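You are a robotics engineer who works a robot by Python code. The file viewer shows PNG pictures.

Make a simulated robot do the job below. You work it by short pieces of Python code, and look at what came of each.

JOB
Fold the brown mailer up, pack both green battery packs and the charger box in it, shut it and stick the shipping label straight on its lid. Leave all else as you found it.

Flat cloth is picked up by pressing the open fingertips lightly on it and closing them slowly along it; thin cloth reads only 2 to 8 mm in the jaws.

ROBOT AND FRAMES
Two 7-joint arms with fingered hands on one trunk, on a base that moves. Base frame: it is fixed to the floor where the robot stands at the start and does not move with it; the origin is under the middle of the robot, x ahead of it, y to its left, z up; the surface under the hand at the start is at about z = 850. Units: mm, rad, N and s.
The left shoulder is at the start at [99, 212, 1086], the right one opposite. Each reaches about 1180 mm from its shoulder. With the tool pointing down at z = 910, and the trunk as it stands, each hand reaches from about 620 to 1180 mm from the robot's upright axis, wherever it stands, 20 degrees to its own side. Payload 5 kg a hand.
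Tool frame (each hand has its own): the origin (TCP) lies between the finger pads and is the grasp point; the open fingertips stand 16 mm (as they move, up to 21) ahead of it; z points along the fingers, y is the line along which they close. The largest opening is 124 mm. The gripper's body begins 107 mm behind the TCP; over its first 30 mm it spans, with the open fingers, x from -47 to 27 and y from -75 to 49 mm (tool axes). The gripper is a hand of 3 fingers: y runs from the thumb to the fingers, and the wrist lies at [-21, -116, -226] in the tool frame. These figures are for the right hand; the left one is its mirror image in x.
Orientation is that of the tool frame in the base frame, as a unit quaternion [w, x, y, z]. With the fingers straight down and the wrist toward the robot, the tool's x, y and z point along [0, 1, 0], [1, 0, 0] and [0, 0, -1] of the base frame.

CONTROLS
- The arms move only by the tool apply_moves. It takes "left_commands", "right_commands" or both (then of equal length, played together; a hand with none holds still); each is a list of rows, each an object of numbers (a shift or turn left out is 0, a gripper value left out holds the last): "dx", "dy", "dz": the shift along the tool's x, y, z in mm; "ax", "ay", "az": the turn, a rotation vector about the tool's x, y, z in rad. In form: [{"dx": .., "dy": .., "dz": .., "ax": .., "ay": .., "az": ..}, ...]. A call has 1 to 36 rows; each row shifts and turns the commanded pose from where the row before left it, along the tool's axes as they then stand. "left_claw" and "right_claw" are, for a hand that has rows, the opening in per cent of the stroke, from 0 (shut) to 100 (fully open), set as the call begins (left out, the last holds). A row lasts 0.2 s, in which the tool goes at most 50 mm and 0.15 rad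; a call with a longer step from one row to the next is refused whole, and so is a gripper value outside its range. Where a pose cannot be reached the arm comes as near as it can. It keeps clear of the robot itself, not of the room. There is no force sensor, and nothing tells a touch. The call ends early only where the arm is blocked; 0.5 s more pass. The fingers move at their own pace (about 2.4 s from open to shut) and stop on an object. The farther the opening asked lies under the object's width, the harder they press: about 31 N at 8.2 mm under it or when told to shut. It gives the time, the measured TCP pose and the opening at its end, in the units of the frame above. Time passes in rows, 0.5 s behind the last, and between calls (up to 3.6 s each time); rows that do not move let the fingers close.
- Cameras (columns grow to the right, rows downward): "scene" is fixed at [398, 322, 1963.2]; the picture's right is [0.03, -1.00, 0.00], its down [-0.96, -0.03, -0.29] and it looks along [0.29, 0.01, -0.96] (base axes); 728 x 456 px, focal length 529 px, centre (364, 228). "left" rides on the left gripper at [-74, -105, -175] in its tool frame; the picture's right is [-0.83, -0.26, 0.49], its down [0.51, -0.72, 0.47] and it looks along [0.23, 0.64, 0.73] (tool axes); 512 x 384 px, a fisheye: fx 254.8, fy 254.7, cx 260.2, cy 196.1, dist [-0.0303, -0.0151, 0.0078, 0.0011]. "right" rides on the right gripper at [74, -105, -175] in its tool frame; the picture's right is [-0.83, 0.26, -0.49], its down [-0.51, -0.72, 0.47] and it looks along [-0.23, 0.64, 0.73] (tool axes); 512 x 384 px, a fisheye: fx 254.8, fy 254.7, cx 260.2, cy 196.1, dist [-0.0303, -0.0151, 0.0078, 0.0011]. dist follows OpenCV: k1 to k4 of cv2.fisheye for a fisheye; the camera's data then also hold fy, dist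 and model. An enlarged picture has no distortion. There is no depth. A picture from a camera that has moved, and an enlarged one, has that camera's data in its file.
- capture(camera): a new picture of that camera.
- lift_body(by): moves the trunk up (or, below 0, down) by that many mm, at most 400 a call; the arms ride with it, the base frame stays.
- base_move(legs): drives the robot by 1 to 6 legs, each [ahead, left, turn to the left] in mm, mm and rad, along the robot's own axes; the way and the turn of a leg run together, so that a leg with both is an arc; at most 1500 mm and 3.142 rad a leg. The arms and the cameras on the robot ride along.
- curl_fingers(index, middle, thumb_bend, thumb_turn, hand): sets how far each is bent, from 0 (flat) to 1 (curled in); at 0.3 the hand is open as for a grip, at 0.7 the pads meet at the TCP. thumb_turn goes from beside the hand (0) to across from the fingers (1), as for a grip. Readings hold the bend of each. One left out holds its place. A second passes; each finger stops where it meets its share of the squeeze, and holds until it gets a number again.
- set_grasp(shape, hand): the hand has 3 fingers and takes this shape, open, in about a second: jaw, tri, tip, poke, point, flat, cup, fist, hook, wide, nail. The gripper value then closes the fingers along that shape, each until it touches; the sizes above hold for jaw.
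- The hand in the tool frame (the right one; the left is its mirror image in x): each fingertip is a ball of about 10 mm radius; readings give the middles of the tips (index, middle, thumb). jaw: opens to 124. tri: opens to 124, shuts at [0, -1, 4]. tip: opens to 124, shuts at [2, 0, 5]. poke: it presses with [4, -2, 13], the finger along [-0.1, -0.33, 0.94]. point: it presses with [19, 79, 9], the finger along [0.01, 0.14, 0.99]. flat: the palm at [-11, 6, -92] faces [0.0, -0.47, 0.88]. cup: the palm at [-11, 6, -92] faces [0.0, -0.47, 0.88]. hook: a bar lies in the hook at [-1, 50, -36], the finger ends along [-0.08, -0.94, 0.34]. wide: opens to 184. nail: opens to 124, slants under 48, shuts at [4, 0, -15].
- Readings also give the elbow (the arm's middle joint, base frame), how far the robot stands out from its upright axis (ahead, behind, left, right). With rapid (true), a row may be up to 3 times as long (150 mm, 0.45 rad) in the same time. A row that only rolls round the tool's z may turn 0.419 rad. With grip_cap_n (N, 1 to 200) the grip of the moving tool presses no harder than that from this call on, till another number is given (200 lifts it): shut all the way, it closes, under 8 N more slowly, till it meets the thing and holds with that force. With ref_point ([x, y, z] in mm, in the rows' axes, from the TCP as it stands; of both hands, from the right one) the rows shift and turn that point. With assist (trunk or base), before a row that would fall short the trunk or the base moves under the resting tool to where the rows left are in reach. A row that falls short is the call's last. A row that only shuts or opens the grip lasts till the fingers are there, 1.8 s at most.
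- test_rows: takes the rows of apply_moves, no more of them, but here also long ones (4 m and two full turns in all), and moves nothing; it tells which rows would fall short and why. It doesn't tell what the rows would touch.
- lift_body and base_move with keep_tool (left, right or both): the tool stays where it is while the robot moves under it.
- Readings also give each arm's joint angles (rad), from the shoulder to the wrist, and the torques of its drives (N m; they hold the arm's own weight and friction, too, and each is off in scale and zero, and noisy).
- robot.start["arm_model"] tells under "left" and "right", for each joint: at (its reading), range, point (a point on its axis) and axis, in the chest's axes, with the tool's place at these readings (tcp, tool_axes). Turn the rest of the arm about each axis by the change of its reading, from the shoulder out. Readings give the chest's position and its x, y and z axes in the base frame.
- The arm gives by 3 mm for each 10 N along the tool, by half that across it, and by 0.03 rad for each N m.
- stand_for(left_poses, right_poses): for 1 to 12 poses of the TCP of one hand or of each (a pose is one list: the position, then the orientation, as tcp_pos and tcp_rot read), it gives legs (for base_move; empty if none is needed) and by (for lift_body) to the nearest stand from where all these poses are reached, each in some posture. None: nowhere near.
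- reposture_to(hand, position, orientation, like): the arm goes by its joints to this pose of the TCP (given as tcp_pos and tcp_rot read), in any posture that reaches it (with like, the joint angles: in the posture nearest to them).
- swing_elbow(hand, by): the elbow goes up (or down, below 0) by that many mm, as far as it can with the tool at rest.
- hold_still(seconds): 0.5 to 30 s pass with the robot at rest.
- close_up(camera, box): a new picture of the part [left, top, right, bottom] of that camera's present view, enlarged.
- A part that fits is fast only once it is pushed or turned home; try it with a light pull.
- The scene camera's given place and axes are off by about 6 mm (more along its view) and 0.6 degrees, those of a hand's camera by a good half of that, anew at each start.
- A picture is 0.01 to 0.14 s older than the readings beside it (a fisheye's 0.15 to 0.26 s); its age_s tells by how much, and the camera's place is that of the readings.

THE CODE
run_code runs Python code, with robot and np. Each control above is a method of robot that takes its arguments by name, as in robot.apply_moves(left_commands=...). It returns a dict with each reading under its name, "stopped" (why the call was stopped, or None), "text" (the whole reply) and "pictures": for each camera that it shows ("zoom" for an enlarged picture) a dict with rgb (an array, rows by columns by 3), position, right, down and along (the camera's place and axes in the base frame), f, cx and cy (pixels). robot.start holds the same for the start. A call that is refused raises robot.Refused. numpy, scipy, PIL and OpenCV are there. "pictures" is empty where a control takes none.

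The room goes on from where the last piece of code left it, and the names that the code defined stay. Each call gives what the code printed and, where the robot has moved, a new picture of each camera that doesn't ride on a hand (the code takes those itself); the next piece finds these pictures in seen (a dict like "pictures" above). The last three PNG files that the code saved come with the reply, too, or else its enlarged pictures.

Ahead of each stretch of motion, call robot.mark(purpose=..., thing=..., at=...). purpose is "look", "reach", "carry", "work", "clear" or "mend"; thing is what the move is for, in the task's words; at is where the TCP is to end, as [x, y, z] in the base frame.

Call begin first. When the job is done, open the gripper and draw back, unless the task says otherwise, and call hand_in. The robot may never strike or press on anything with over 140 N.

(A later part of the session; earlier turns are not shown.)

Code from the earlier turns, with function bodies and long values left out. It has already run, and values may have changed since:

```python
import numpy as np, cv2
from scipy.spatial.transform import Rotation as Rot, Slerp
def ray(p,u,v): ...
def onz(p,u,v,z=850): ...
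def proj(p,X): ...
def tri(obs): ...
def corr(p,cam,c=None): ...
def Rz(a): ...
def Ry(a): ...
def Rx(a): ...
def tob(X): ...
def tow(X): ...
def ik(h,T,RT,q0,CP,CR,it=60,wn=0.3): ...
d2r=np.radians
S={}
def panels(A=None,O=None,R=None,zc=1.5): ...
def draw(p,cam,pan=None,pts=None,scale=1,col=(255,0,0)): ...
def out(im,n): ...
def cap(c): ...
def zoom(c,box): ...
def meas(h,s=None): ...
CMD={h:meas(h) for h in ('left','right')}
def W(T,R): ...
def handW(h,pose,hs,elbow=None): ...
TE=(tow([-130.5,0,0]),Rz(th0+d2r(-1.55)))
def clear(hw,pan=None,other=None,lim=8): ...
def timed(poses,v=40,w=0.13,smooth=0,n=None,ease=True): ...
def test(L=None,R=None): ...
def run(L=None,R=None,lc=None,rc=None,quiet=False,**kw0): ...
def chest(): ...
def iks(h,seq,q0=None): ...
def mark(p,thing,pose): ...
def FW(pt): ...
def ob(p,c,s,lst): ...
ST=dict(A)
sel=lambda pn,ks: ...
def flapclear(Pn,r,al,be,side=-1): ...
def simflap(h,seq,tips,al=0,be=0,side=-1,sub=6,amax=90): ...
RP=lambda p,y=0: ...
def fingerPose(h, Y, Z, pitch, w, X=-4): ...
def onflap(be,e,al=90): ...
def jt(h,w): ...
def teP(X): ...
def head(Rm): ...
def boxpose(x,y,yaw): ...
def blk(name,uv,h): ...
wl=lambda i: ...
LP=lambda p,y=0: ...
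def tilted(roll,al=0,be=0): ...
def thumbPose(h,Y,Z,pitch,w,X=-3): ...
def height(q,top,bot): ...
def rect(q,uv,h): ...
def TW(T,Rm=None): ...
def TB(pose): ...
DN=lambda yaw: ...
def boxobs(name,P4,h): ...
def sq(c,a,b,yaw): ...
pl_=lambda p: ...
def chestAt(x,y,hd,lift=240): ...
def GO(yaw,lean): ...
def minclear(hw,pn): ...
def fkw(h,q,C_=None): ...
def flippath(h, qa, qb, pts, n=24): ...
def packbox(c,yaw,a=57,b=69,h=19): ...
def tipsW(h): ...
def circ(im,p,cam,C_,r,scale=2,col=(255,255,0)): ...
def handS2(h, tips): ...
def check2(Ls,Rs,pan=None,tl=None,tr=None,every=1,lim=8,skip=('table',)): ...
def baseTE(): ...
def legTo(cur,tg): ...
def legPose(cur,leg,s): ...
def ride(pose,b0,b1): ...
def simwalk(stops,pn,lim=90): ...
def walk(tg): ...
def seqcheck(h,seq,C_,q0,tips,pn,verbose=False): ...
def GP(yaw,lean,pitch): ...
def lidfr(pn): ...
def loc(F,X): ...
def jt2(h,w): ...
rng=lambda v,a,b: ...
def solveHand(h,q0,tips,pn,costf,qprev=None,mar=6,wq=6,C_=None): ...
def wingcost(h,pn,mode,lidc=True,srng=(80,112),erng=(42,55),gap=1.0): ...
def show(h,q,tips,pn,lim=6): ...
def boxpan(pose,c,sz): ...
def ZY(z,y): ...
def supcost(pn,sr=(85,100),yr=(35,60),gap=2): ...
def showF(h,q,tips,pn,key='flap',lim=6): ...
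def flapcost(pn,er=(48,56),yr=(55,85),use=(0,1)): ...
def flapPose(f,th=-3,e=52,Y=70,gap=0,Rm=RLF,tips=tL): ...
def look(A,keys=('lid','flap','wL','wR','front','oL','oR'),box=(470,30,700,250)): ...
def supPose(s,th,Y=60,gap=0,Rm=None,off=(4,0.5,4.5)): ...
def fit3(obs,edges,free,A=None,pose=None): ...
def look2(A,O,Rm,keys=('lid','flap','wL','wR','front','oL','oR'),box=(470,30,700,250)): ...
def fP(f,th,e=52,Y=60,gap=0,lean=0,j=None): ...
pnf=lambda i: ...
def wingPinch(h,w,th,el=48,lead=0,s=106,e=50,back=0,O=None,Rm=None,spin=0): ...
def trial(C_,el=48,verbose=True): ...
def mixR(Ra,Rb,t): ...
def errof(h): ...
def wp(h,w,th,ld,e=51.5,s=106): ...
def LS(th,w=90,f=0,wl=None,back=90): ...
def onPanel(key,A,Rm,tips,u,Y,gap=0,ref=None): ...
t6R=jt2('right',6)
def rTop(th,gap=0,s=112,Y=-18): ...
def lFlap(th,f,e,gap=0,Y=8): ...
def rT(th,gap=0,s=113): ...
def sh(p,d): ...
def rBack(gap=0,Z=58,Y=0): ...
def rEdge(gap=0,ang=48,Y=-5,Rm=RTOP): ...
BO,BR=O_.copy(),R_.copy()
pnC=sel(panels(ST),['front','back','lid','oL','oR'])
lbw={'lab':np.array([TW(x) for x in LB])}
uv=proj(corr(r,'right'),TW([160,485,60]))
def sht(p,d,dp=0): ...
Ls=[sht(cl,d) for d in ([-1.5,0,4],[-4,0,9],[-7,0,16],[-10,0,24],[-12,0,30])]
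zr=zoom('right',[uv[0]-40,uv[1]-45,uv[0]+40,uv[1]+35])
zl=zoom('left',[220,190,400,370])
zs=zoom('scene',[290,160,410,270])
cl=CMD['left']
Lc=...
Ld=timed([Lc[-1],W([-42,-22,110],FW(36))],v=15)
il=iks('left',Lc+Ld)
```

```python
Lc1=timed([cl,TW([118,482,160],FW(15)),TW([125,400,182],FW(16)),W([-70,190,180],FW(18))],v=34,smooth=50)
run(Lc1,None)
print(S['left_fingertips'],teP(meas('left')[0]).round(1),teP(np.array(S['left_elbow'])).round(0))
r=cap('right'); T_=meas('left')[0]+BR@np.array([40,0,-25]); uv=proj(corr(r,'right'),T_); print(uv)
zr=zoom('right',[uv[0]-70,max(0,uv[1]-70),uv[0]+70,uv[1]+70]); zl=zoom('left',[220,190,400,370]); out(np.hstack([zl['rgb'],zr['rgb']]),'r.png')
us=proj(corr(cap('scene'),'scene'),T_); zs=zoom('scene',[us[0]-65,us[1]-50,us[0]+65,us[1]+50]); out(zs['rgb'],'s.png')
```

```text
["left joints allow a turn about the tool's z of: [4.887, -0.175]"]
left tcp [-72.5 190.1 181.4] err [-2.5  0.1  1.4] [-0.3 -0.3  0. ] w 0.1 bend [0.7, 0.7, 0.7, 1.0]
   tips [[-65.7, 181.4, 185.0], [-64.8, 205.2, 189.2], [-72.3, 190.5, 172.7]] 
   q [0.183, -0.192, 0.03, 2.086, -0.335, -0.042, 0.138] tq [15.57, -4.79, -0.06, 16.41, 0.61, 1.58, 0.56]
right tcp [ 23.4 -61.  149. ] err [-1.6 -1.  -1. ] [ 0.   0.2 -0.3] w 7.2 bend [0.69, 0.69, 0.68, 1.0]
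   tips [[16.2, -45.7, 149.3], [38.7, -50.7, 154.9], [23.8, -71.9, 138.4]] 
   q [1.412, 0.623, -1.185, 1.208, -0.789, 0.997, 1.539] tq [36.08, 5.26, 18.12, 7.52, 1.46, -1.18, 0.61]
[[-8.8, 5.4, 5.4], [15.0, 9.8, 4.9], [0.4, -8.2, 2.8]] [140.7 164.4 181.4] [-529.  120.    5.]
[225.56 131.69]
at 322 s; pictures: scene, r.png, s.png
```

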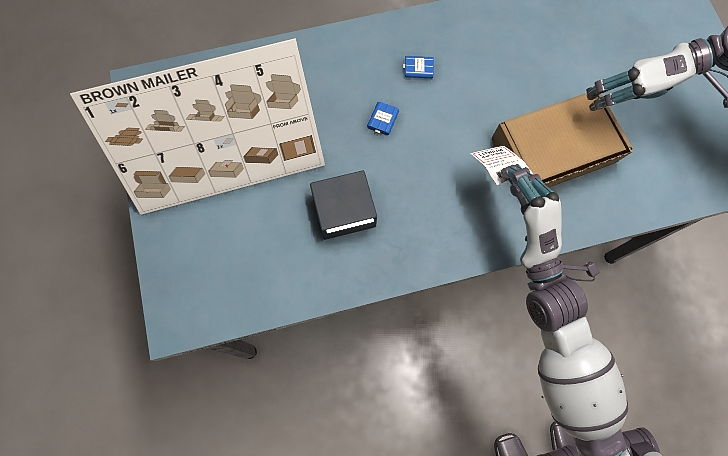

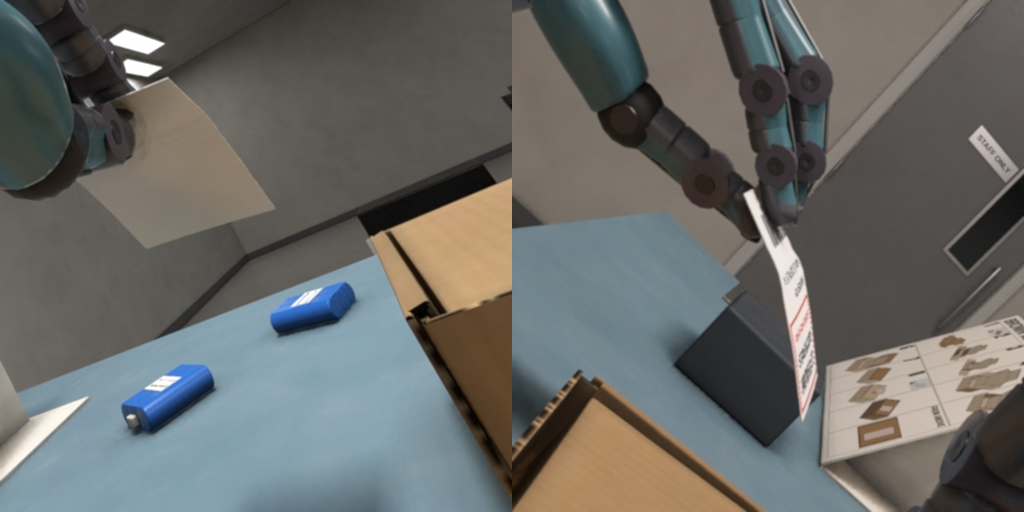

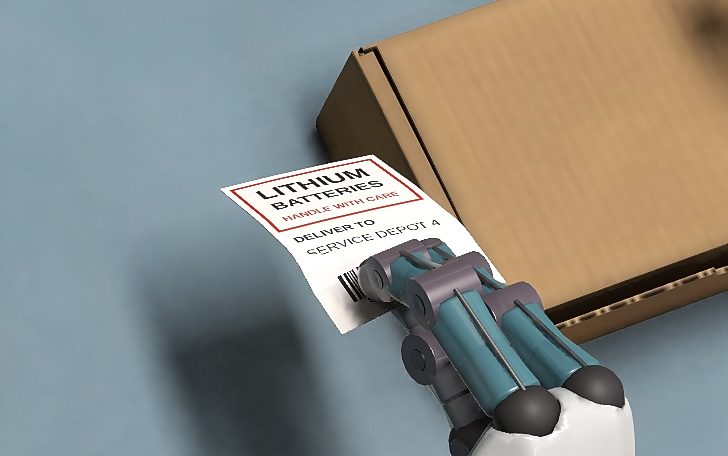

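```python
cs,cl_,cr_=corr(zs,'scene'),corr(zl,'left'),corr(zr,'right')
cor={'farL':[(cs,221,189),(cl_,146,248)],'farR':[(cs,373,155),(cl_,274,208),(cr_,290,420)],'nearL':[(cs,342,334),(cl_,78,182)],'nearR':[(cl_,169,77),(cr_,233,195)]}
T_,R_=meas('left'); LC={}
for k,o in cor.items():
    X,e=tri(o); LC[k]=X; print(k,tob(X).round(1),(BR.T@(X-T_)).round(1),np.round(e,1))
for a,b in (('farL','farR'),('nearL','nearR')):
    d=BR.T@(LC[a]-LC[b]); print(a,d.round(1),'yaw',np.degrees(np.arctan2(-d[0],d[1])).round(1),'roll',np.degrees(np.arctan2(d[2],d[1])).round(1))
for a,b in (('farL','nearL'),('farR','nearR')):
    d=BR.T@(LC[a]-LC[b]); print(a,d.round(1),np.linalg.norm(d).round(1),'yaw',np.degrees(np.arctan2(d[1],d[0])).round(1))
z1=zoom('scene',[480,80,660,215]); out(z1['rgb'],'a.png')
```

```text
farL [ 18.1 228.8 124.4] [ 90.5  38.7 -57. ] [1. 1.]
farR [ 10.3 154.6 117.3] [ 82.8 -35.5 -64.1] [1.6 1.1 1.2]
nearL [-71.1 216.6 159. ] [  1.3  26.5 -22.4] [4.2 4.2]
nearR [-83.1 155.1 178.9] [-10.6 -35.   -2.5] [0.4 0.4]
farL [ 7.7 74.2  7.1] yaw -5.9 roll 5.4
nearL [ 12.   61.5 -19.9] yaw -11.0 roll -18.0
farL [ 89.2  12.2 -34.6] 96.4 yaw 7.8
farR [ 93.4  -0.5 -61.6] 111.9 yaw -0.3
at 322 s; pictures: a.png
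```

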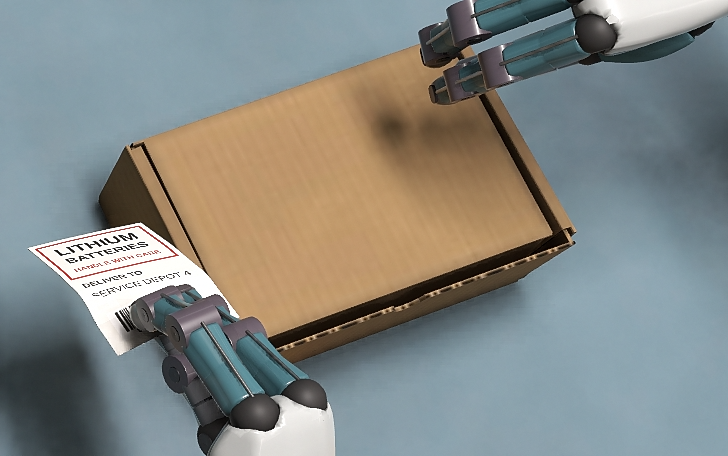

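```python
obs=ob(z1,'scene',1,[('bottom',3,196,397),('bottom',2,98,202),('oL',2,126,148),('lid',1,143,141),('front',3,575,243),('lid',3,553,232),('bottom',0,520,282)])
ed=ob(z1,'scene',1,[('lid',0,250,103),('lid',0,380,57),('lid',1,170,199),('lid',1,215,286),('lid',3,500,139),('lid',3,540,210)])
A_,O_,R_=fit3(obs,ed,['x','y','yaw','front'],LS(90.3,90,88))
BO,BR=O_.copy(),R_.copy(); ST.update(A_); print(teP(BO).round(1),head(BR)-head(TE[1]))
zf=draw(z1,'scene',sel(panels(ST),['lid','front','oL','oR'])); out(zf,'a.png')
# near-left corner from its scene ray and the 76 mm width
d=ray(cs,342,334); o=cs['position']; ts=np.linspace(700,1300,6001); dist=np.linalg.norm(o+ts[:,None]*d-LC['nearR'],axis=1); 
print('min dist',dist.min()); 
for i in np.where(np.diff(np.sign(dist-76))!=0)[0]: print((BR.T@(o+ts[i]*d-LC['nearR'])).round(1))
d=ray(cs,221,189); dist=np.linalg.norm(o+ts[:,None]*d-LC['farR'],axis=1)
for i in np.where(np.diff(np.sign(dist-76))!=0)[0]: print((BR.T@(o+ts[i]*d-LC['farR'])).round(1))
# width direction from lines that run across the label
N=[]
for c,a,b in ((cs,(221,189),(373,155)),(cl_,(146,248),(274,208)),(cl_,(112,102),(169,77)),(cs,(342,334),(385,313)),(cs,(275,230),(424,201))):
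    n=np.cross(ray(c,*a),ray(c,*b)); N.append(n/np.linalg.norm(n))
for idx in ((0,1),(2,3),(0,1,2,3,4)):
    u=np.linalg.svd(np.array([N[i] for i in idx]))[2][-1]; u=BR.T@u; u*=np.sign(u[1]); print(idx,u.round(3))
```

```text
{'x': -1.4, 'y': 1.0, 'yaw': -0.4, 'front': 85.2} res [1.6 0.6 0.8 0.6 1.2 1.3 1.7] [ 1.   1.6  0.6 -0.2 -1.2 -1.2]
[233.  -15.2   0. ] 6.22141765410845
min dist 69.32876817217354
[ 3.  75.8  4.9]
[ 18.   53.2 -51.2]
[ 6.2 74.9 11.4]
[ 27.1  52.3 -48. ]
(0, 1) [0.08 0.99 0.1 ]
(2, 3) [-0.12  0.99  0.06]
(0, 1, 2, 3, 4) [0.01 0.99 0.11]
at 322 s; pictures: a.png
```

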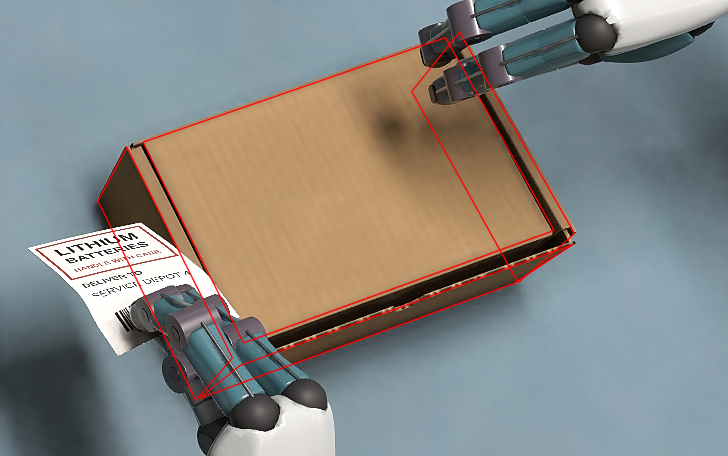

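```python
u=np.array([0.068,0.99,0.105]); u/=np.linalg.norm(u)
Rc=Rot.from_rotvec(np.cross(u,[0,1,0])/np.linalg.norm(np.cross(u,[0,1,0]))*np.arccos(u[1])).as_matrix()
T_,Rm=meas('left'); RLl=Rc@(BR.T@CMD['left'][1])
farC=Rc@(BR.T@((LC['farL']+LC['farR'])/2-T_)); print('far centre rel TCP',farC.round(1))
erL=BR@np.array([-2.3,0.5,1.5])
pH=(tow(np.array([58,-22,96.])-farC)-erL,BR@RLl); print(tob(pH[0]).round(1))
RPR=ZY([0.14,0.03,-0.99],[0,1,0.03])
t36=jt2('right',36)
pRw=W([45,-120,135],RPR)
Ls=timed([CMD['left'],(tow([-40,60,178]),pH[1]),(pH[0]+BR@np.array([0,0,10]),pH[1]),pH],v=26,smooth=40)
Rs=timed([CMD['right'],pRw],v=16,w=0.12)
pPress=W([45,-22,95],RPR)
print(len(Ls),len(Rs))
check2(Ls,Rs,pnC,tl=jt2('left',0),tr=t36,lim=20)
test(Ls+timed([pH,(tow([-38,-22,118]),BR@Ry(d2r(7))@RLl)],v=12),Rs+timed([pRw,W([45,-40,125],RPR),pPress],v=25))
print(ik('right',*pPress,S['right_joint angles'],*chest())[:3])
```

```text
far centre rel TCP [ 86.5   1.7 -60.8]
[-26.2 -24.2 155.3]
10 6
0 L 0/0.17  | R 0/0.99 
1 L 0/0.09  | R 0/0.97 
2 L 0/0.01  | R 0/0.94 
3 L 37/0.00  | R 0/0.91 
4 L 75/0.00  | R 0/0.88 
5 L 102/0.00  | R 0/0.86 
6 L 113/0.00  | R 0/0.86 
7 L 105/0.00  | R 0/0.85 
8 L 73/0.00  | R 0/0.85 
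9 L 22/0.00 HANDS index_tip-index:38 | R 0/0.85 
every row is in reach
left fingertips at the last pose, as now bent (base frame): [[915.0, -150.0, 974.0], [906.0, -128.0, 975.0], [905.0, -147.0, 961.0]]
right fingertips at the last pose, as now bent (base frame): [[969.0, -108.0, 936.0], [991.0, -100.0, 940.0], [987.0, -130.0, 938.0]]
(array([ 1.6 ,  0.44, -1.43,  1.12, -1.22,  1.07,  1.89]), np.float64(4.211593077435648e-13), np.float64(0.8411141446876389))
at 322 s; pictures: scene
```

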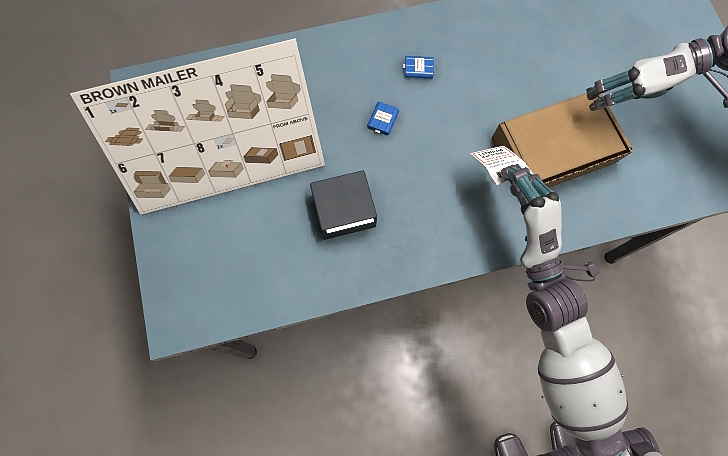

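```python
pH2=sh(pH,[0,0,2])
Ls=timed([CMD['left'],(tow([-40,60,180]),pH[1]),sh(pH,[0,0,22]),pH2],v=24,smooth=24)
mark('carry','shipping label',(tow([-38,-22,118]),None)); run(Ls,Rs,rc=36/1.24,grip_cap_n=14)
print(S['left_fingertips'],teP(np.array(S['left_elbow'])).round(0))
tgt={'t':np.array([tow([x,y,80.5]) for x,y in ((-55,16),(59,16),(59,-60),(-55,-60))])}
zs=zoom('scene',[520,85,650,195]); out(draw(zs,'scene',tgt),'s.png')
r=cap('right'); T_=meas('left')[0]+BR@np.array([45,0,-35]); uv=proj(corr(r,'right'),T_); print(uv)
zr=zoom('right',[max(0,uv[0]-100),max(0,uv[1]-100),uv[0]+100,uv[1]+100]); zl=zoom('left',[220,190,400,370]); out(np.hstack([draw(zl,'left',tgt),draw(zr,'right',tgt)]),'r.png')
```

```text
["left joints allow a turn about the tool's z of: [5.411, -2.269]", "right joints allow a turn about the tool's z of: [0.698, -5.236]"]
left tcp [-27.5 -21.9 160.4] err [-1.3  2.3  3.1] [-0.1 -0.2  0.3] w 0.1 bend [0.7, 0.7, 0.7, 1.0]
   tips [[-20.0, -29.7, 164.8], [-21.1, -5.6, 166.6], [-27.3, -22.4, 151.7]] 
   q [0.695, 0.211, -0.895, 1.724, -1.382, -1.134, 1.581] tq [29.8, -4.7, 12.99, 14.34, -1.25, -0.01, 0.54]
right tcp [  42.4 -121.6  132.4] err [-2.6 -1.6 -2.6] [-0.3  0.4 -0.5] w 32.3 bend [0.58, 0.58, 0.59, 1.0]
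   tips [[34.4, -94.5, 126.7], [58.0, -94.4, 129.3], [42.7, -149.6, 127.3]] 
   q [1.669, 0.562, -1.468, 1.117, -1.115, 1.138, 1.799] tq [38.34, 0.16, 17.87, 1.98, 1.04, -1.3, 0.55]
[[-8.8, 5.4, 5.4], [15.0, 9.8, 4.9], [0.4, -8.2, 2.8]] [-305.  277.   54.]
[266.61 160.71]
at 329 s; pictures: scene, s.png, r.png
```

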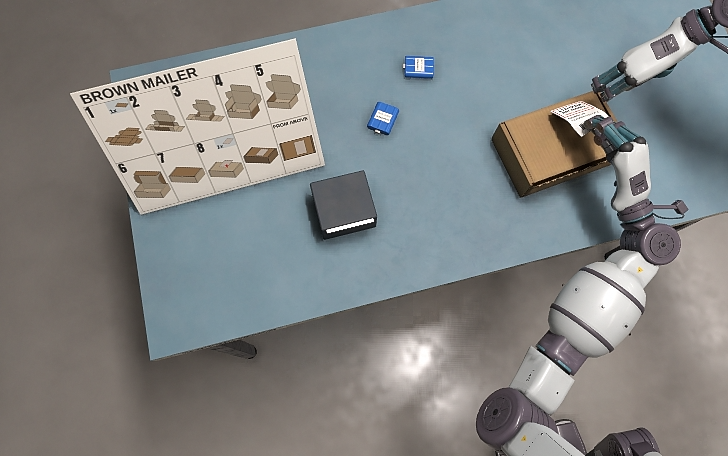

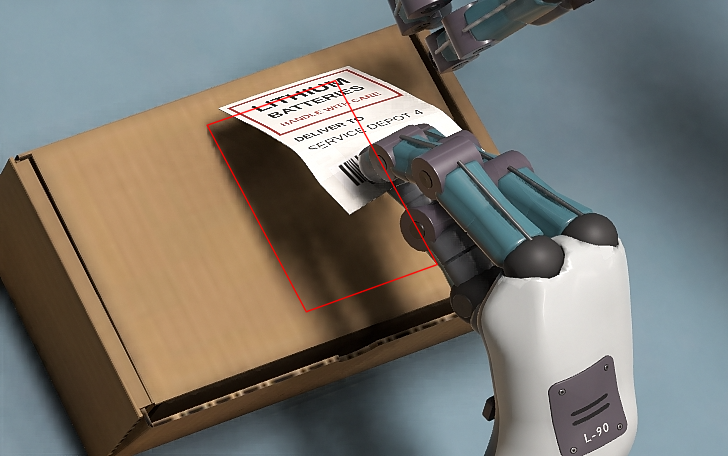

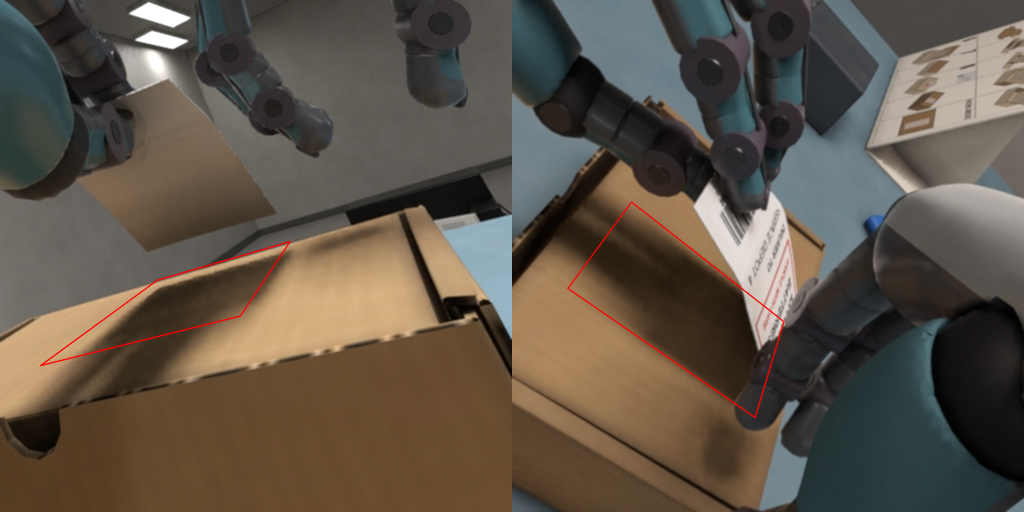

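```python
cs,cl_,cr_=corr(zs,'scene'),corr(zl,'left'),corr(zr,'right')
cor={'farL':[(cs,220,108),(cl_,147,251)],'farR':[(cs,349,66),(cl_,275,212)],'nearR':[(cl_,169,78),(cr_,181,208)]}
for k,o in cor.items():
    X,e=tri(o); LC[k]=X; print(k,tob(X).round(1),np.round(e,1))
d=ray(cs,349,213); o=cs['position']; ts=np.linspace(700,1300,6001); dist=np.linalg.norm(o+ts[:,None]*d-LC['nearR'],axis=1)
for i in np.where(np.diff(np.sign(dist-76))!=0)[0]: print('nearL',tob(o+ts[i]*d).round(1))
zh=lambda c,u,v,z: tob(onz(c,u,v,850+z)).round(1)
print('nearL at z of nearR',zh(cs,349,213,tob(LC['nearR'])[2]))
print('far at same z',zh(cs,220,108,98),zh(cs,349,66,98))
print('lid corners seen',zh(cs,29,155,80.5),zh(cs,153,404,80),zh(cs,200,95,80.5),zh(cs,380,31,80.5))
```

```text
farL [58.8 15.2 96.3] [1.1 1.1]
farR [ 57.8 -60.   95.7] [0.9 0.9]
nearR [-35.8 -59.6 160.2] [0.8 0.8]
nearL [-36.5  16.3 157.1]
nearL [-18.3 -20.3  97.7]
nearL at z of nearR [-37.5  18.2 160.2]
far at same z [58.8 15.1 98. ] [ 57.3 -59.6  98. ]
lid corners seen [ 75.7 111.6  80.5] [-73.4 112.   80. ] [76.1 11.4 80.5] [ 77.  -96.5  80.5]
at 329 s; pictures: none, as the robot has not moved
```

```python
erL=errof('left'); R0=Rz(d2r(0.8))@(BR.T@CMD['left'][1])
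def lp(x,z,dp): return (tow([x,-23.1,z])-erL,BR@Ry(d2r(dp))@R0)
Ls=[lp(-27.5,155,0),lp(-27.5,148,0),lp(-27.8,143.5,0),lp(-30.5,138,2),lp(-33.5,133,4)]
run(Ls,None)
def lablook():
    zs=zoom('scene',[520,85,650,195]); out(draw(zs,'scene',tgt),'s.png')
    zr=zoom('right',[150,80,350,300]); zl=zoom('left',[220,190,400,370]); out(np.hstack([draw(zl,'left',tgt),draw(zr,'right',tgt)]),'r.png'); return zs,zl,zr
zs,zl,zr=lablook()
```

```text
["left joints allow a turn about the tool's z of: [5.585, -2.269]"]
left tcp [-32.8 -25.  132.4] err [-0.6  0.4  2.5] [-0.3 -0.4  0.1] w 0.1 bend [0.7, 0.7, 0.7, 1.0]
   tips [[-25.0, -32.7, 136.3], [-26.2, -8.6, 138.1], [-33.2, -25.5, 123.8]] 
   q [0.672, 0.197, -0.894, 1.714, -1.344, -1.147, 1.555] tq [29.39, -4.57, 12.31, 14.38, -1.45, -0.24, 0.6]
right tcp [  42.2 -122.1  132.4] err [-2.8 -2.1 -2.6] [-0.3  0.4 -0.5] w 32.3 bend [0.58, 0.58, 0.59, 1.0]
   tips [[34.2, -95.0, 126.7], [57.8, -94.9, 129.3], [42.5, -150.1, 127.3]] 
   q [1.669, 0.562, -1.468, 1.117, -1.115, 1.138, 1.799] tq [38.48, -0.04, 18.01, 2.38, 1.02, -1.28, 0.55]
at 330 s; pictures: scene, s.png, r.png
```

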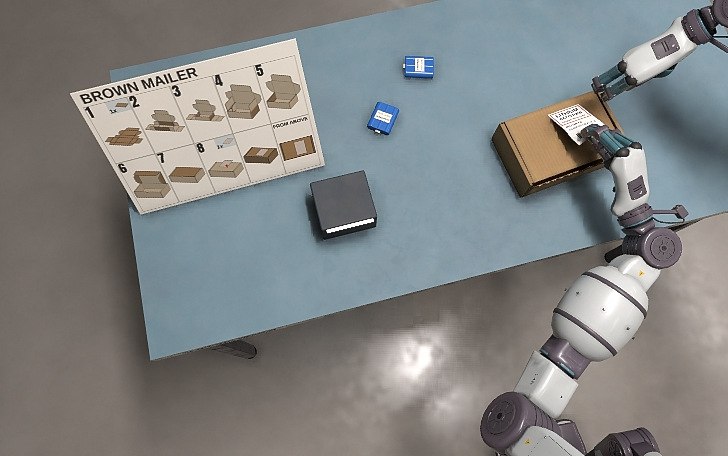

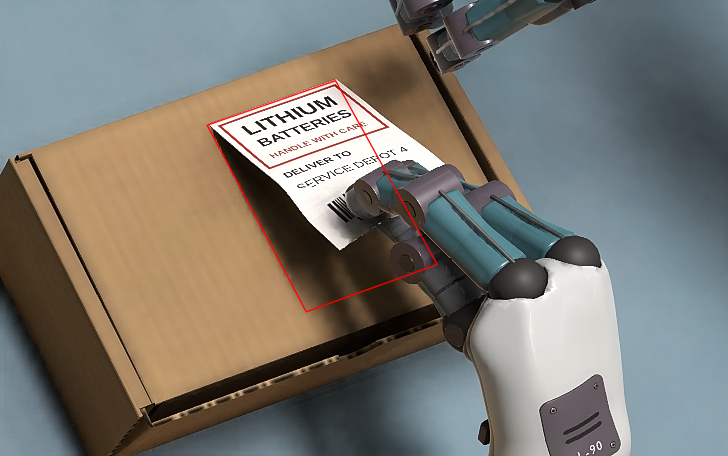

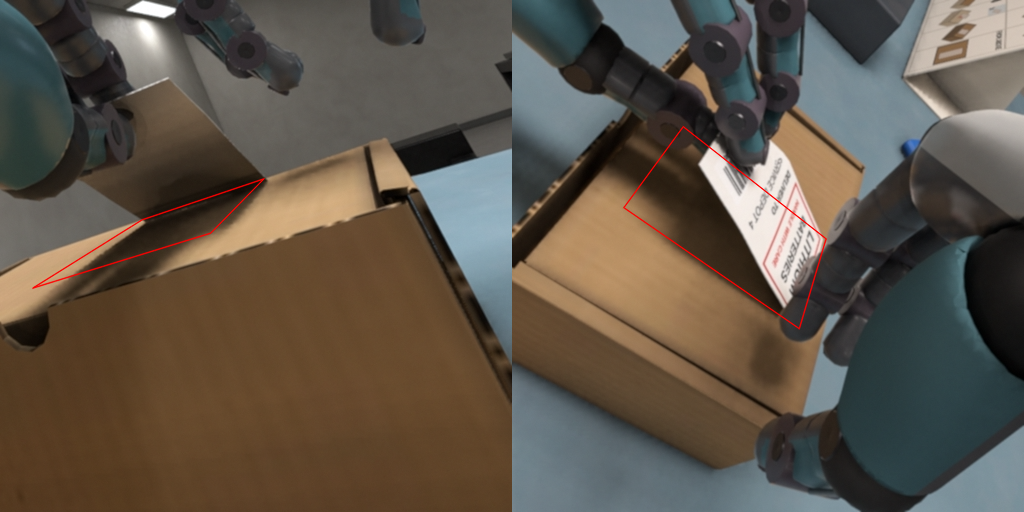

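```python
erL=errof('left')+BR@np.array([0,-0.5,0])
def lp(x,z,dp): return (tow([x,-23.1,z])-erL,BR@Ry(d2r(dp))@R0)
Ls=[lp(-35.2,128,6),lp(-37.8,122,9),lp(-39.8,117,12),lp(-40.8,114,14)]
tRn=np.array(S['right_fingertips']); print(tRn)
RPR=ZY([0.05,0.0,-1.0],[0,1,0.02]); print((tRn@RPR.T).round(1))
erR=BR@np.array([-2.8,-1.8,-2.6])
def rp(x,z,Y=-22): return (tow([x,Y,z])-erR,BR@RPR)
Rs=[CMD['right']]+timed([CMD['right'],rp(42,128,-50),rp(42,116),rp(42,99)],v=18,smooth=20)
check2(Ls,Rs,pnC,tl=jt2('left',0),lim=12); test(Ls,Rs+[rp(42,92),rp(0,92),rp(-48,92)])
```

```text
[[  9.   26.9   5.2]
 [-14.7  27.3   5.8]
 [  0.  -28.1   4.4]]
[[ -8.7  26.9  -5.6]
 [ 15.   27.3  -5.1]
 [  0.2 -28.1  -4.4]]
0 L 0/0.59  | R 0/0.86 
1 L 0/0.58 thumb-lid:10 | R 0/0.86 
2 L 0/0.57 thumb-front:9 thumb-lid:6 | R 0/0.85 
3 L 0/0.56 thumb-front:7 thumb-lid:4 | R 0/0.84 
4 L 0/0.55 thumb-front:7 thumb-lid:4 | R 0/0.83 
5 L 0/0.55 thumb-front:7 thumb-lid:4 | R 0/0.83 
6 L 0/0.55 thumb-front:7 thumb-lid:4 | R 0/0.81 
7 L 0/0.54 thumb-front:7 thumb-lid:4 | R 0/0.79 
8 L 0/0.54 thumb-front:7 thumb-lid:4 | R 0/0.79 index-lid:9 index_tip-lid:6 middle-lid:10 middle_tip-lid:6 thumb-lid:11 thumb_tip-lid:7
every row is in reach
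left fingertips at the last pose, as now bent (base frame): [[914.0, -151.0, 966.0], [904.0, -130.0, 968.0], [902.0, -149.0, 955.0]]
right fingertips at the last pose, as now bent (base frame): [[879.0, -127.0, 936.0], [901.0, -117.0, 938.0], [908.0, -175.0, 938.0]]
at 330 s; pictures: scene
```

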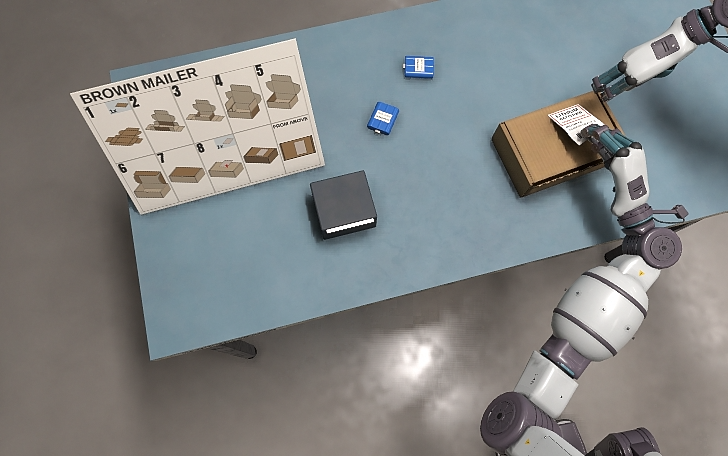

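```python
Rs=[CMD['right']]+timed([CMD['right'],rp(44,128,-50),rp(44,116),rp(44,104)],v=18,smooth=20)
mark('work','shipping label',rp(44,95)); run(Ls,Rs)
zs,zl,zr=lablook()
```

```text
["left joints allow a turn about the tool's z of: [5.585, -2.269]", "right joints allow a turn about the tool's z of: [0.698, -0.873]"]
left tcp [-40.4 -22.5 114.1] err [-0.2  0.5  2.6] [-0.4 -0.4 -0. ] w 0.1 bend [0.7, 0.7, 0.7, 1.0]
   tips [[-32.1, -30.2, 116.6], [-32.9, -6.1, 118.5], [-42.3, -23.1, 105.7]] 
   q [0.651, 0.183, -0.853, 1.778, -1.145, -1.159, 1.382] tq [28.63, -4.11, 11.99, 14.18, -1.47, 0.36, 0.63]
right tcp [ 44.3 -20.1 102.7] err [-2.5  0.1 -3.9] [-0.3  0.1 -0.6] w 32.3 bend [0.58, 0.58, 0.59, 1.0]
   tips [[35.9, 6.9, 96.9], [59.6, 7.0, 97.5], [44.2, -48.2, 98.4]] 
   q [1.667, 0.394, -1.513, 1.038, -1.143, 1.133, 1.92] tq [39.87, -1.17, 17.1, 2.46, 0.95, -1.34, 0.48]
at 332 s; pictures: scene, s.png, r.png
```

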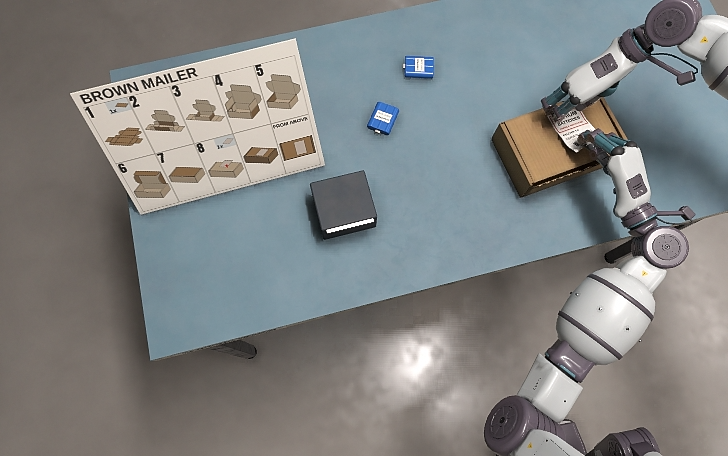

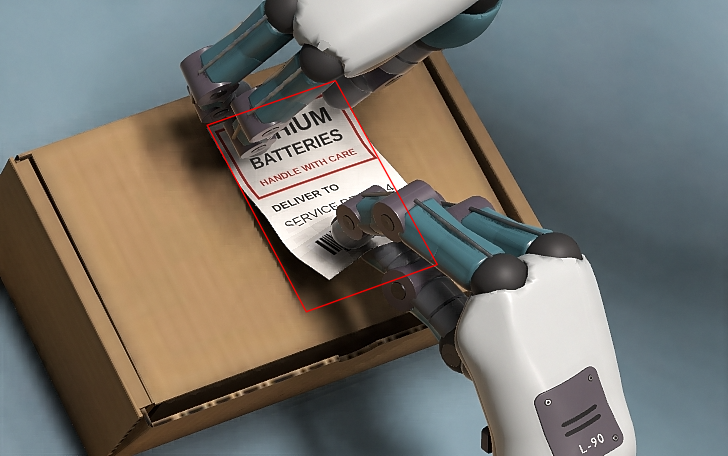

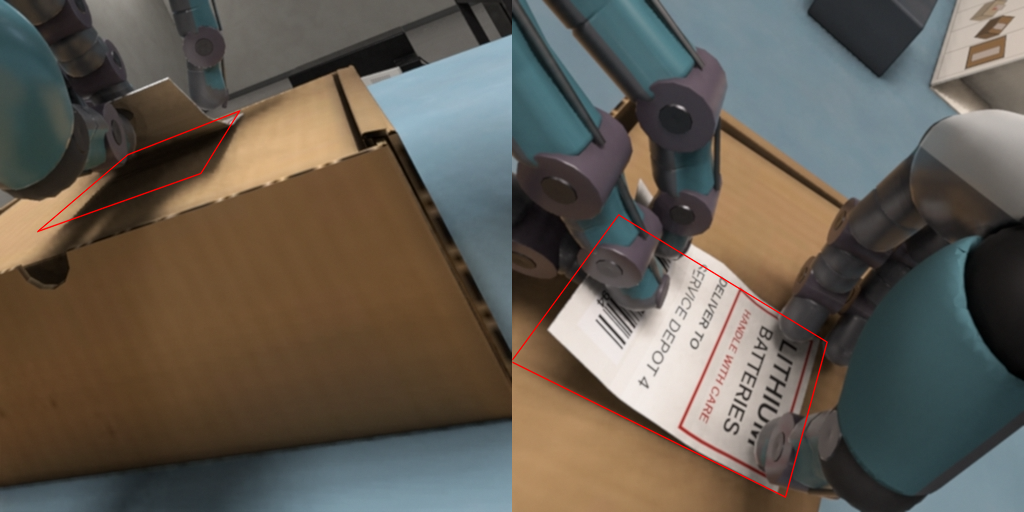

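```python
erR=BR@np.array([-2.5,-0.5,-3.7])
RPR=ZY([0.04,-0.015,-1.0],[0,1,0.02]); print((tRn@RPR.T).round(1))
run(None,[rp(44,97),rp(44,93),rp(44,91.5)])
cl=CMD['left']; zL=cl[1][:,2]
Ls=[cl]+timed([cl,(cl[0]-zL*22+BR@np.array([0,0,1]),cl[1]),(cl[0]-zL*60,cl[1]),(cl[0]-zL*110+BR@np.array([0,25,0]),cl[1])],v=18,smooth=20)
check2(Ls,None,pnC,tl=jt2('left',12),lim=8)
```

```text
[[ -8.7  26.8  -6. ]
 [ 15.   27.2  -5.6]
 [  0.1 -28.2  -4. ]]
["right joints allow a turn about the tool's z of: [0.698, -0.873]"]
left tcp [-41.5 -22.  114.1] err [-1.3  1.   2.6] [-0.3 -0.4  0.1] w 0.1 bend [0.7, 0.7, 0.7, 1.0]
   tips [[-33.2, -29.8, 116.6], [-34.0, -5.6, 118.5], [-43.4, -22.6, 105.7]] 
   q [0.649, 0.183, -0.853, 1.777, -1.147, -1.157, 1.384] tq [28.39, -4.74, 11.63, 15.54, -1.5, 0.32, 0.52]
right tcp [ 43.1 -22.7  96.5] err [-3.4 -1.2  1.3] [ 0.2  0.7 -0.4] w 34.7 bend [0.59, 0.58, 0.59, 1.0]
   tips [[35.7, 3.2, 90.7], [58.2, 4.4, 90.8], [42.8, -51.5, 93.5]] 
   q [1.66, 0.384, -1.515, 1.016, -1.141, 1.145, 1.913] tq [35.35, -0.15, 12.6, 0.79, -0.05, -1.12, 0.32]
0 L 0/0.58 thumb-front:3 thumb-lid:-0 thumb_tip-lid:7 | R 0/0.77 index-lid:3 index_tip-lid:-1 middle-lid:3 middle_tip-lid:-1 thumb-lid:6 thumb_tip-lid:2
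1 L 0/0.57 thumb-front:6 thumb-lid:6 | R 0/0.77 index-lid:3 index_tip-lid:-1 middle-lid:3 middle_tip-lid:-1 thumb-lid:6 thumb_tip-lid:2
2 L 0/0.56  | R 0/0.77 index-lid:3 index_tip-lid:-1 middle-lid:3 middle_tip-lid:-1 thumb-lid:6 thumb_tip-lid:2
3 L 0/0.55  | R 0/0.77 index-lid:3 index_tip-lid:-1 middle-lid:3 middle_tip-lid:-1 thumb-lid:6 thumb_tip-lid:2
4 L 0/0.55  | R 0/0.77 index-lid:3 index_tip-lid:-1 middle-lid:3 middle_tip-lid:-1 thumb-lid:6 thumb_tip-lid:2
5 L 0/0.55  | R 0/0.77 index-lid:3 index_tip-lid:-1 middle-lid:3 middle_tip-lid:-1 thumb-lid:6 thumb_tip-lid:2
6 L 0/0.51  | R 0/0.77 index-lid:3 index_tip-lid:-1 middle-lid:3 middle_tip-lid:-1 thumb-lid:6 thumb_tip-lid:2
7 L 0/0.47  | R 0/0.77 index-lid:3 index_tip-lid:-1 middle-lid:3 middle_tip-lid:-1 thumb-lid:6 thumb_tip-lid:2
8 L 0/0.46  | R 0/0.77 index-lid:3 index_tip-lid:-1 middle-lid:3 middle_tip-lid:-1 thumb-lid:6 thumb_tip-lid:2
at 333 s; pictures: scene
```

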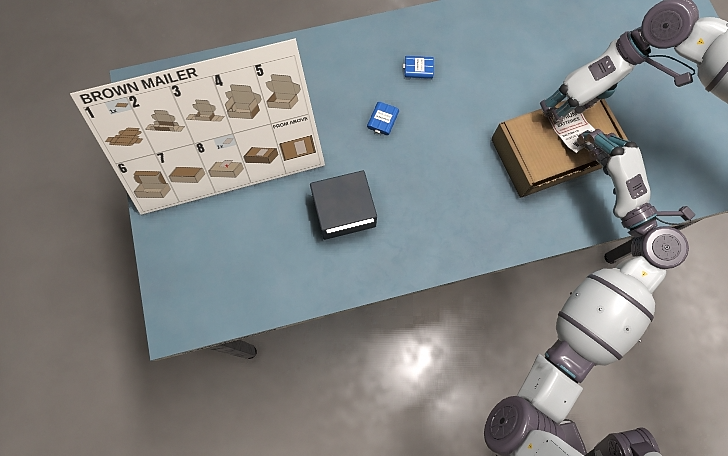

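```python
Ls=[sh(cl,[0,0,1.5])]+timed([sh(cl,[0,0,1.5]),(cl[0]-zL*22+BR@np.array([0,0,2]),cl[1]),(cl[0]-zL*60,cl[1]),(cl[0]-zL*100+BR@np.array([0,20,0]),cl[1])],v=18,smooth=20)
mark('clear','shipping label',Ls[-1]); run(Ls,None,lc=14/1.24)
zs,zl,zr=lablook()
```

```text
["left joints allow a turn about the tool's z of: [5.76, -2.269]"]
left tcp [-127.    -6.7  165.9] err [-2.2  1.4  1.3] [-0.4 -0.4 -0. ] w 14.4 bend [0.66, 0.65, 0.65, 1.0]
   tips [[-113.4, -12.9, 177.2], [-115.8, 10.3, 176.4], [-133.8, -9.4, 146.9]] 
   q [0.56, 0.213, -0.881, 2.037, -1.148, -1.257, 1.222] tq [23.92, -4.52, 10.53, 14.29, -1.49, 0.51, 0.63]
right tcp [ 43.1 -22.5  96. ] err [-3.4 -1.   0.8] [ 0.2  0.7 -0.4] w 34.7 bend [0.58, 0.58, 0.59, 1.0]
   tips [[35.1, 5.2, 90.2], [58.2, 4.6, 90.3], [42.8, -51.2, 93.0]] 
   q [1.658, 0.382, -1.515, 1.012, -1.14, 1.147, 1.909] tq [36.49, 0.44, 13.15, 0.19, -0.2, -1.49, 0.29]
at 336 s; pictures: scene, s.png, r.png
```

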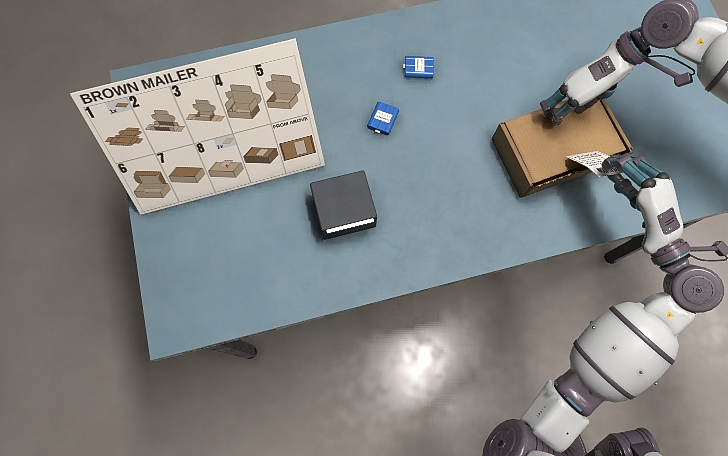

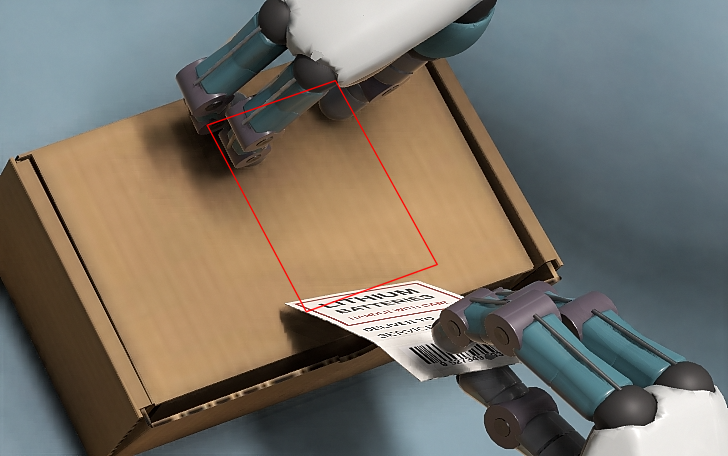

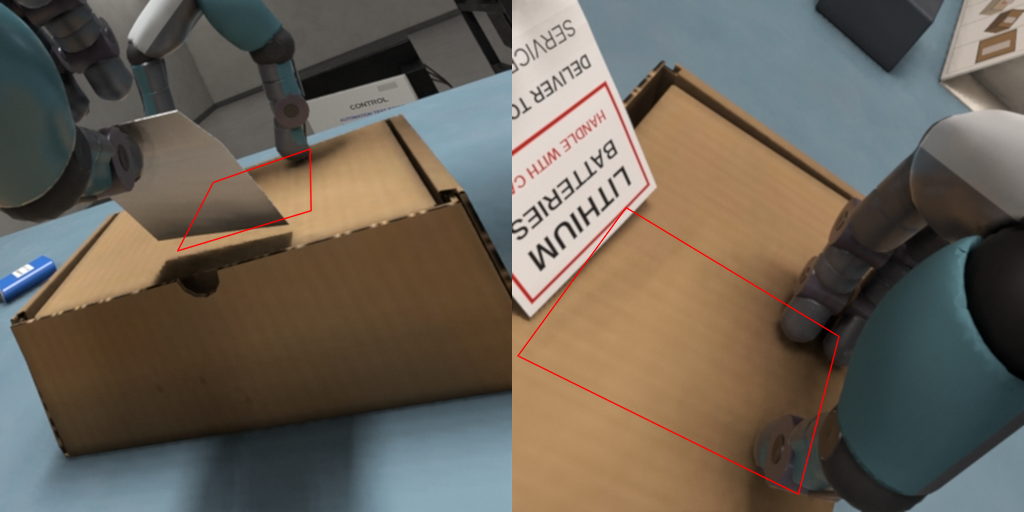

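```python
zs=zoom('scene',[555,135,635,195]); out(zs['rgb'],'s.png')
zl=zoom('left',[235,205,345,315]); r=cap('right'); zr=zoom('right',[60,30,260,230]); out(np.hstack([zl['rgb'],zr['rgb']]),'r.png')
out(cv2.resize(r['rgb'],None,fx=2,fy=2,interpolation=cv2.INTER_CUBIC),'c.png'); print(S['text'][-900:])
```

```text
oint angles: [0.56, 0.213, -0.881, 2.037, -1.148, -1.257, 1.222]
left_joint torques: [23.92, -4.52, 10.53, 14.29, -1.49, 0.51, 0.63]
left_elbow: [277.4, 3.7, 876.0]
right_tcp_pos: [982.2, -115.5, 946.0]
right_tcp_rot: [0.015, -0.191, 0.982, -0.003]
right_gripper_width: 34.7
right_shape: jaw
right_bend: [0.58, 0.58, 0.59, 1.0]
right_fingertips: [[8.4, 27.7, 5.2], [-14.7, 27.3, 5.8], [0.2, -28.7, 3.3]]
right_joint angles: [1.658, 0.382, -1.515, 1.012, -1.14, 1.147, 1.909]
right_joint torques: [36.49, 0.44, 13.15, 0.19, -0.2, -1.49, 0.29]
right_elbow: [739.3, -534.0, 1234.4]
left joints allow a turn about the tool's z of: [5.76, -2.269]
trunk travel left (down, up): [-514.0, 50.0]
robot x, y, heading: [170.1, -320.8, 0.265]
stands out: [924.0, 260.0, 372.0, 439.0]
chest position: [193.5, -314.3, 1334.8]
chest axes: [[0.9217, 0.2505, -0.2963], [-0.2623, 0.965, 0.0], [0.2859, 0.0777, 0.9551]]
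at 336 s; pictures: s.png, r.png, c.png
```

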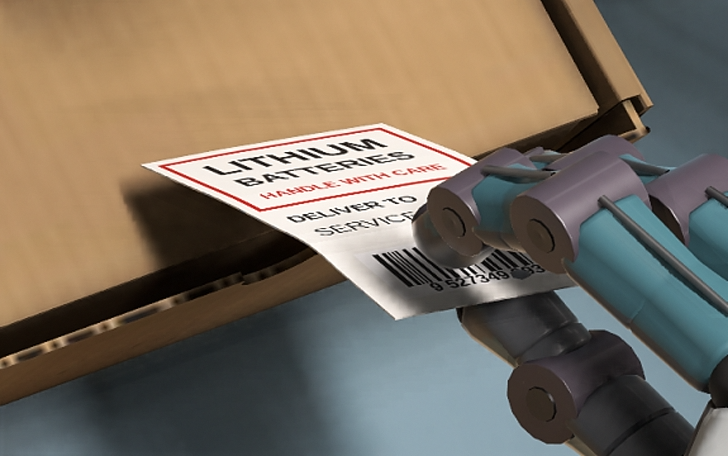

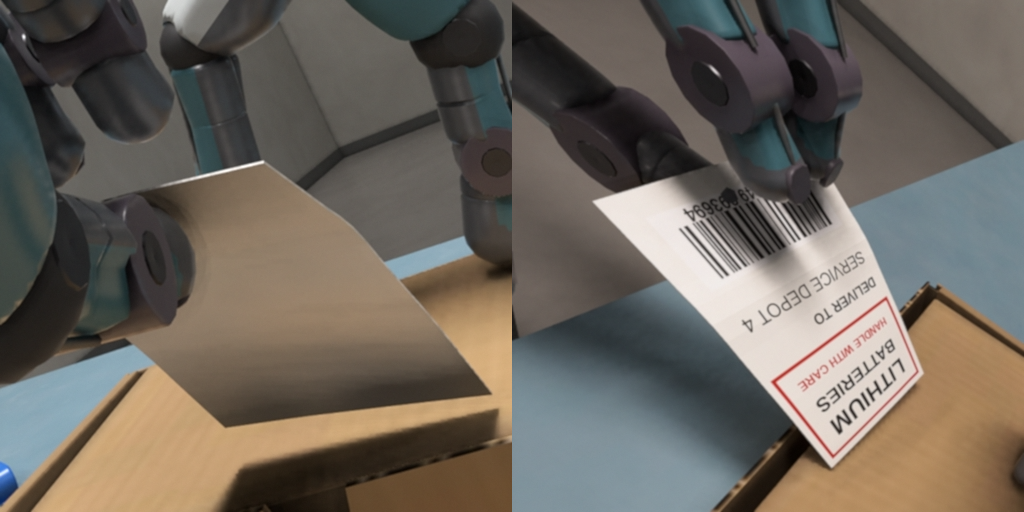

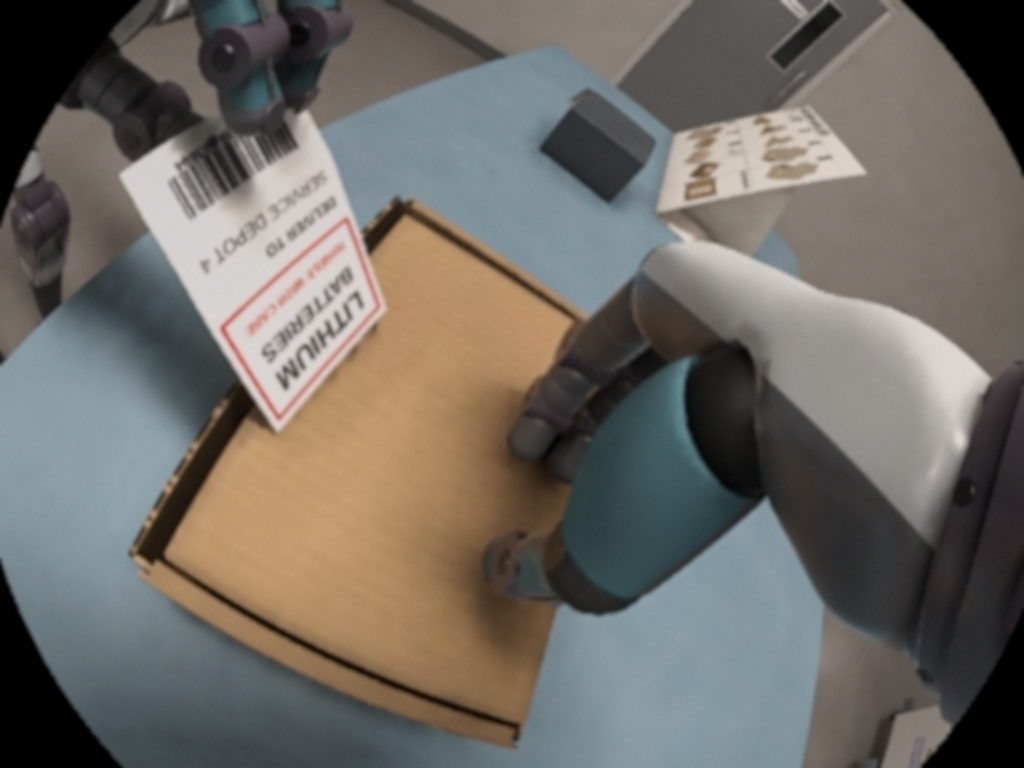

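```python
cs,cl_,cr_=corr(zs,'scene'),corr(zl,'left'),corr(zr,'right')
cor={'farL':[(cs,141,165),(cl_,226,427),(cr_,411,374)],'farR':[(cs,383,124),(cl_,492,394),(cr_,320,467)],'nearR':[(cl_,263,161),(cr_,81,201)],'nearL':[(cs,395,320),(corr(r,'right'),308/2,108/2)]}
T_,Rm=meas('left')
for k,o in cor.items():
    X,e=tri(o); LC[k]=X; print(k,tob(X).round(1),np.round(e,1))
for a,b in (('farL','farR'),('nearL','nearR')):
    d=BR.T@(LC[a]-LC[b]); print(a,d.round(1),(d/np.linalg.norm(d)).round(3))
for a,b in (('farL','nearL'),('farR','nearR')):
    d=BR.T@(LC[a]-LC[b]); print(a,d.round(1),np.linalg.norm(d).round(1))
print('thumb',tob(T_+Rm@np.array(S['left_fingertips'][2])).round(1),S['left_fingertips'])
# kinks along the right edge
print([tob(tri([(cl_,*a),(cr_,*b)])[0]).round(0) for a,b in (((340,216),(150,272)),)])
```

```text
farL [-47.6  27.5  87.2] [1.7 1.2 1.5]
farR [-58.  -46.9  79.3] [1.7 1.6 1.9]
nearR [-139.   -44.1  159.2] [0.5 0.5]
nearL [-121.8   28.3  158.7] [6. 6.]
farL [10.4 74.4  7.8] [0.14 0.98 0.1 ]
nearL [17.1 72.4 -0.5] [ 0.23  0.97 -0.01]
farL [ 74.3  -0.9 -71.6] 103.1
farR [ 80.9  -2.8 -79.9] 113.8
thumb [-133.8   -9.4  146.9] [[-8.6, 15.8, 5.3], [14.7, 16.9, 4.8], [-0.2, -19.9, 4.1]]
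[array([-124.,  -46.,  144.])]
at 336 s; pictures: none, as the robot has not moved
```

```python
u=np.array([0.135,0.985,0.10]); u/=np.linalg.norm(u)
Rc=Rot.from_rotvec(np.cross(u,[0,1,0])/np.linalg.norm(np.cross(u,[0,1,0]))*np.arccos(u[1])).as_matrix()
T_,Rm=meas('left'); RLl=Rc@(BR.T@CMD['left'][1])
farC=Rc@(BR.T@((LC['farL']+LC['farR'])/2-T_)); print('far centre rel TCP',farC.round(1))
erL=BR@np.array([-1.0,1.0,2.6])
pH=(tow(np.array([59,-22,97.])-farC)-erL,BR@RLl); print(tob(pH[0]).round(1))
cl,cr=CMD['left'],CMD['right']
Ls=timed([cl,sh(cl,[2,0,22]),(sh(pH,[-30,0,12])[0],pH[1]),sh(pH,[0,0,6]),pH],v=18,smooth=20)
Rs=timed([cr,sh(cr,[0,0,18]),rp(55,135,-70),rp(50,135,-120)],v=28,smooth=20)
print(len(Ls),len(Rs)); check2(Ls,Rs,pnC,lim=10); test(Ls,Rs)
```

```text
far centre rel TCP [ 74.5  -1.2 -82.4]
[-14.5 -21.8 176.8]
9 6
0 L 0/0.47  | R 0/0.78 
1 L 0/0.49  | R 0/0.79 
2 L 0/0.52  | R 0/0.78 
3 L 0/0.49  | R 0/0.76 
4 L 0/0.46  | R 0/0.74 
5 L 0/0.44  | R 0/0.73 
6 L 0/0.44  | R 0/0.73 
7 L 0/0.44  | R 0/0.73 
8 L 0/0.44 HANDS index_tip-index:37 | R 0/0.73 
every row is in reach
left fingertips at the last pose, as now bent (base frame): [[942.0, -134.0, 1042.0], [928.0, -115.0, 1038.0], [923.0, -143.0, 1013.0]]
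right fingertips at the last pose, as now bent (base frame): [[1007.0, -181.0, 980.0], [1028.0, -173.0, 981.0], [1036.0, -231.0, 983.0]]
at 336 s; pictures: scene
```

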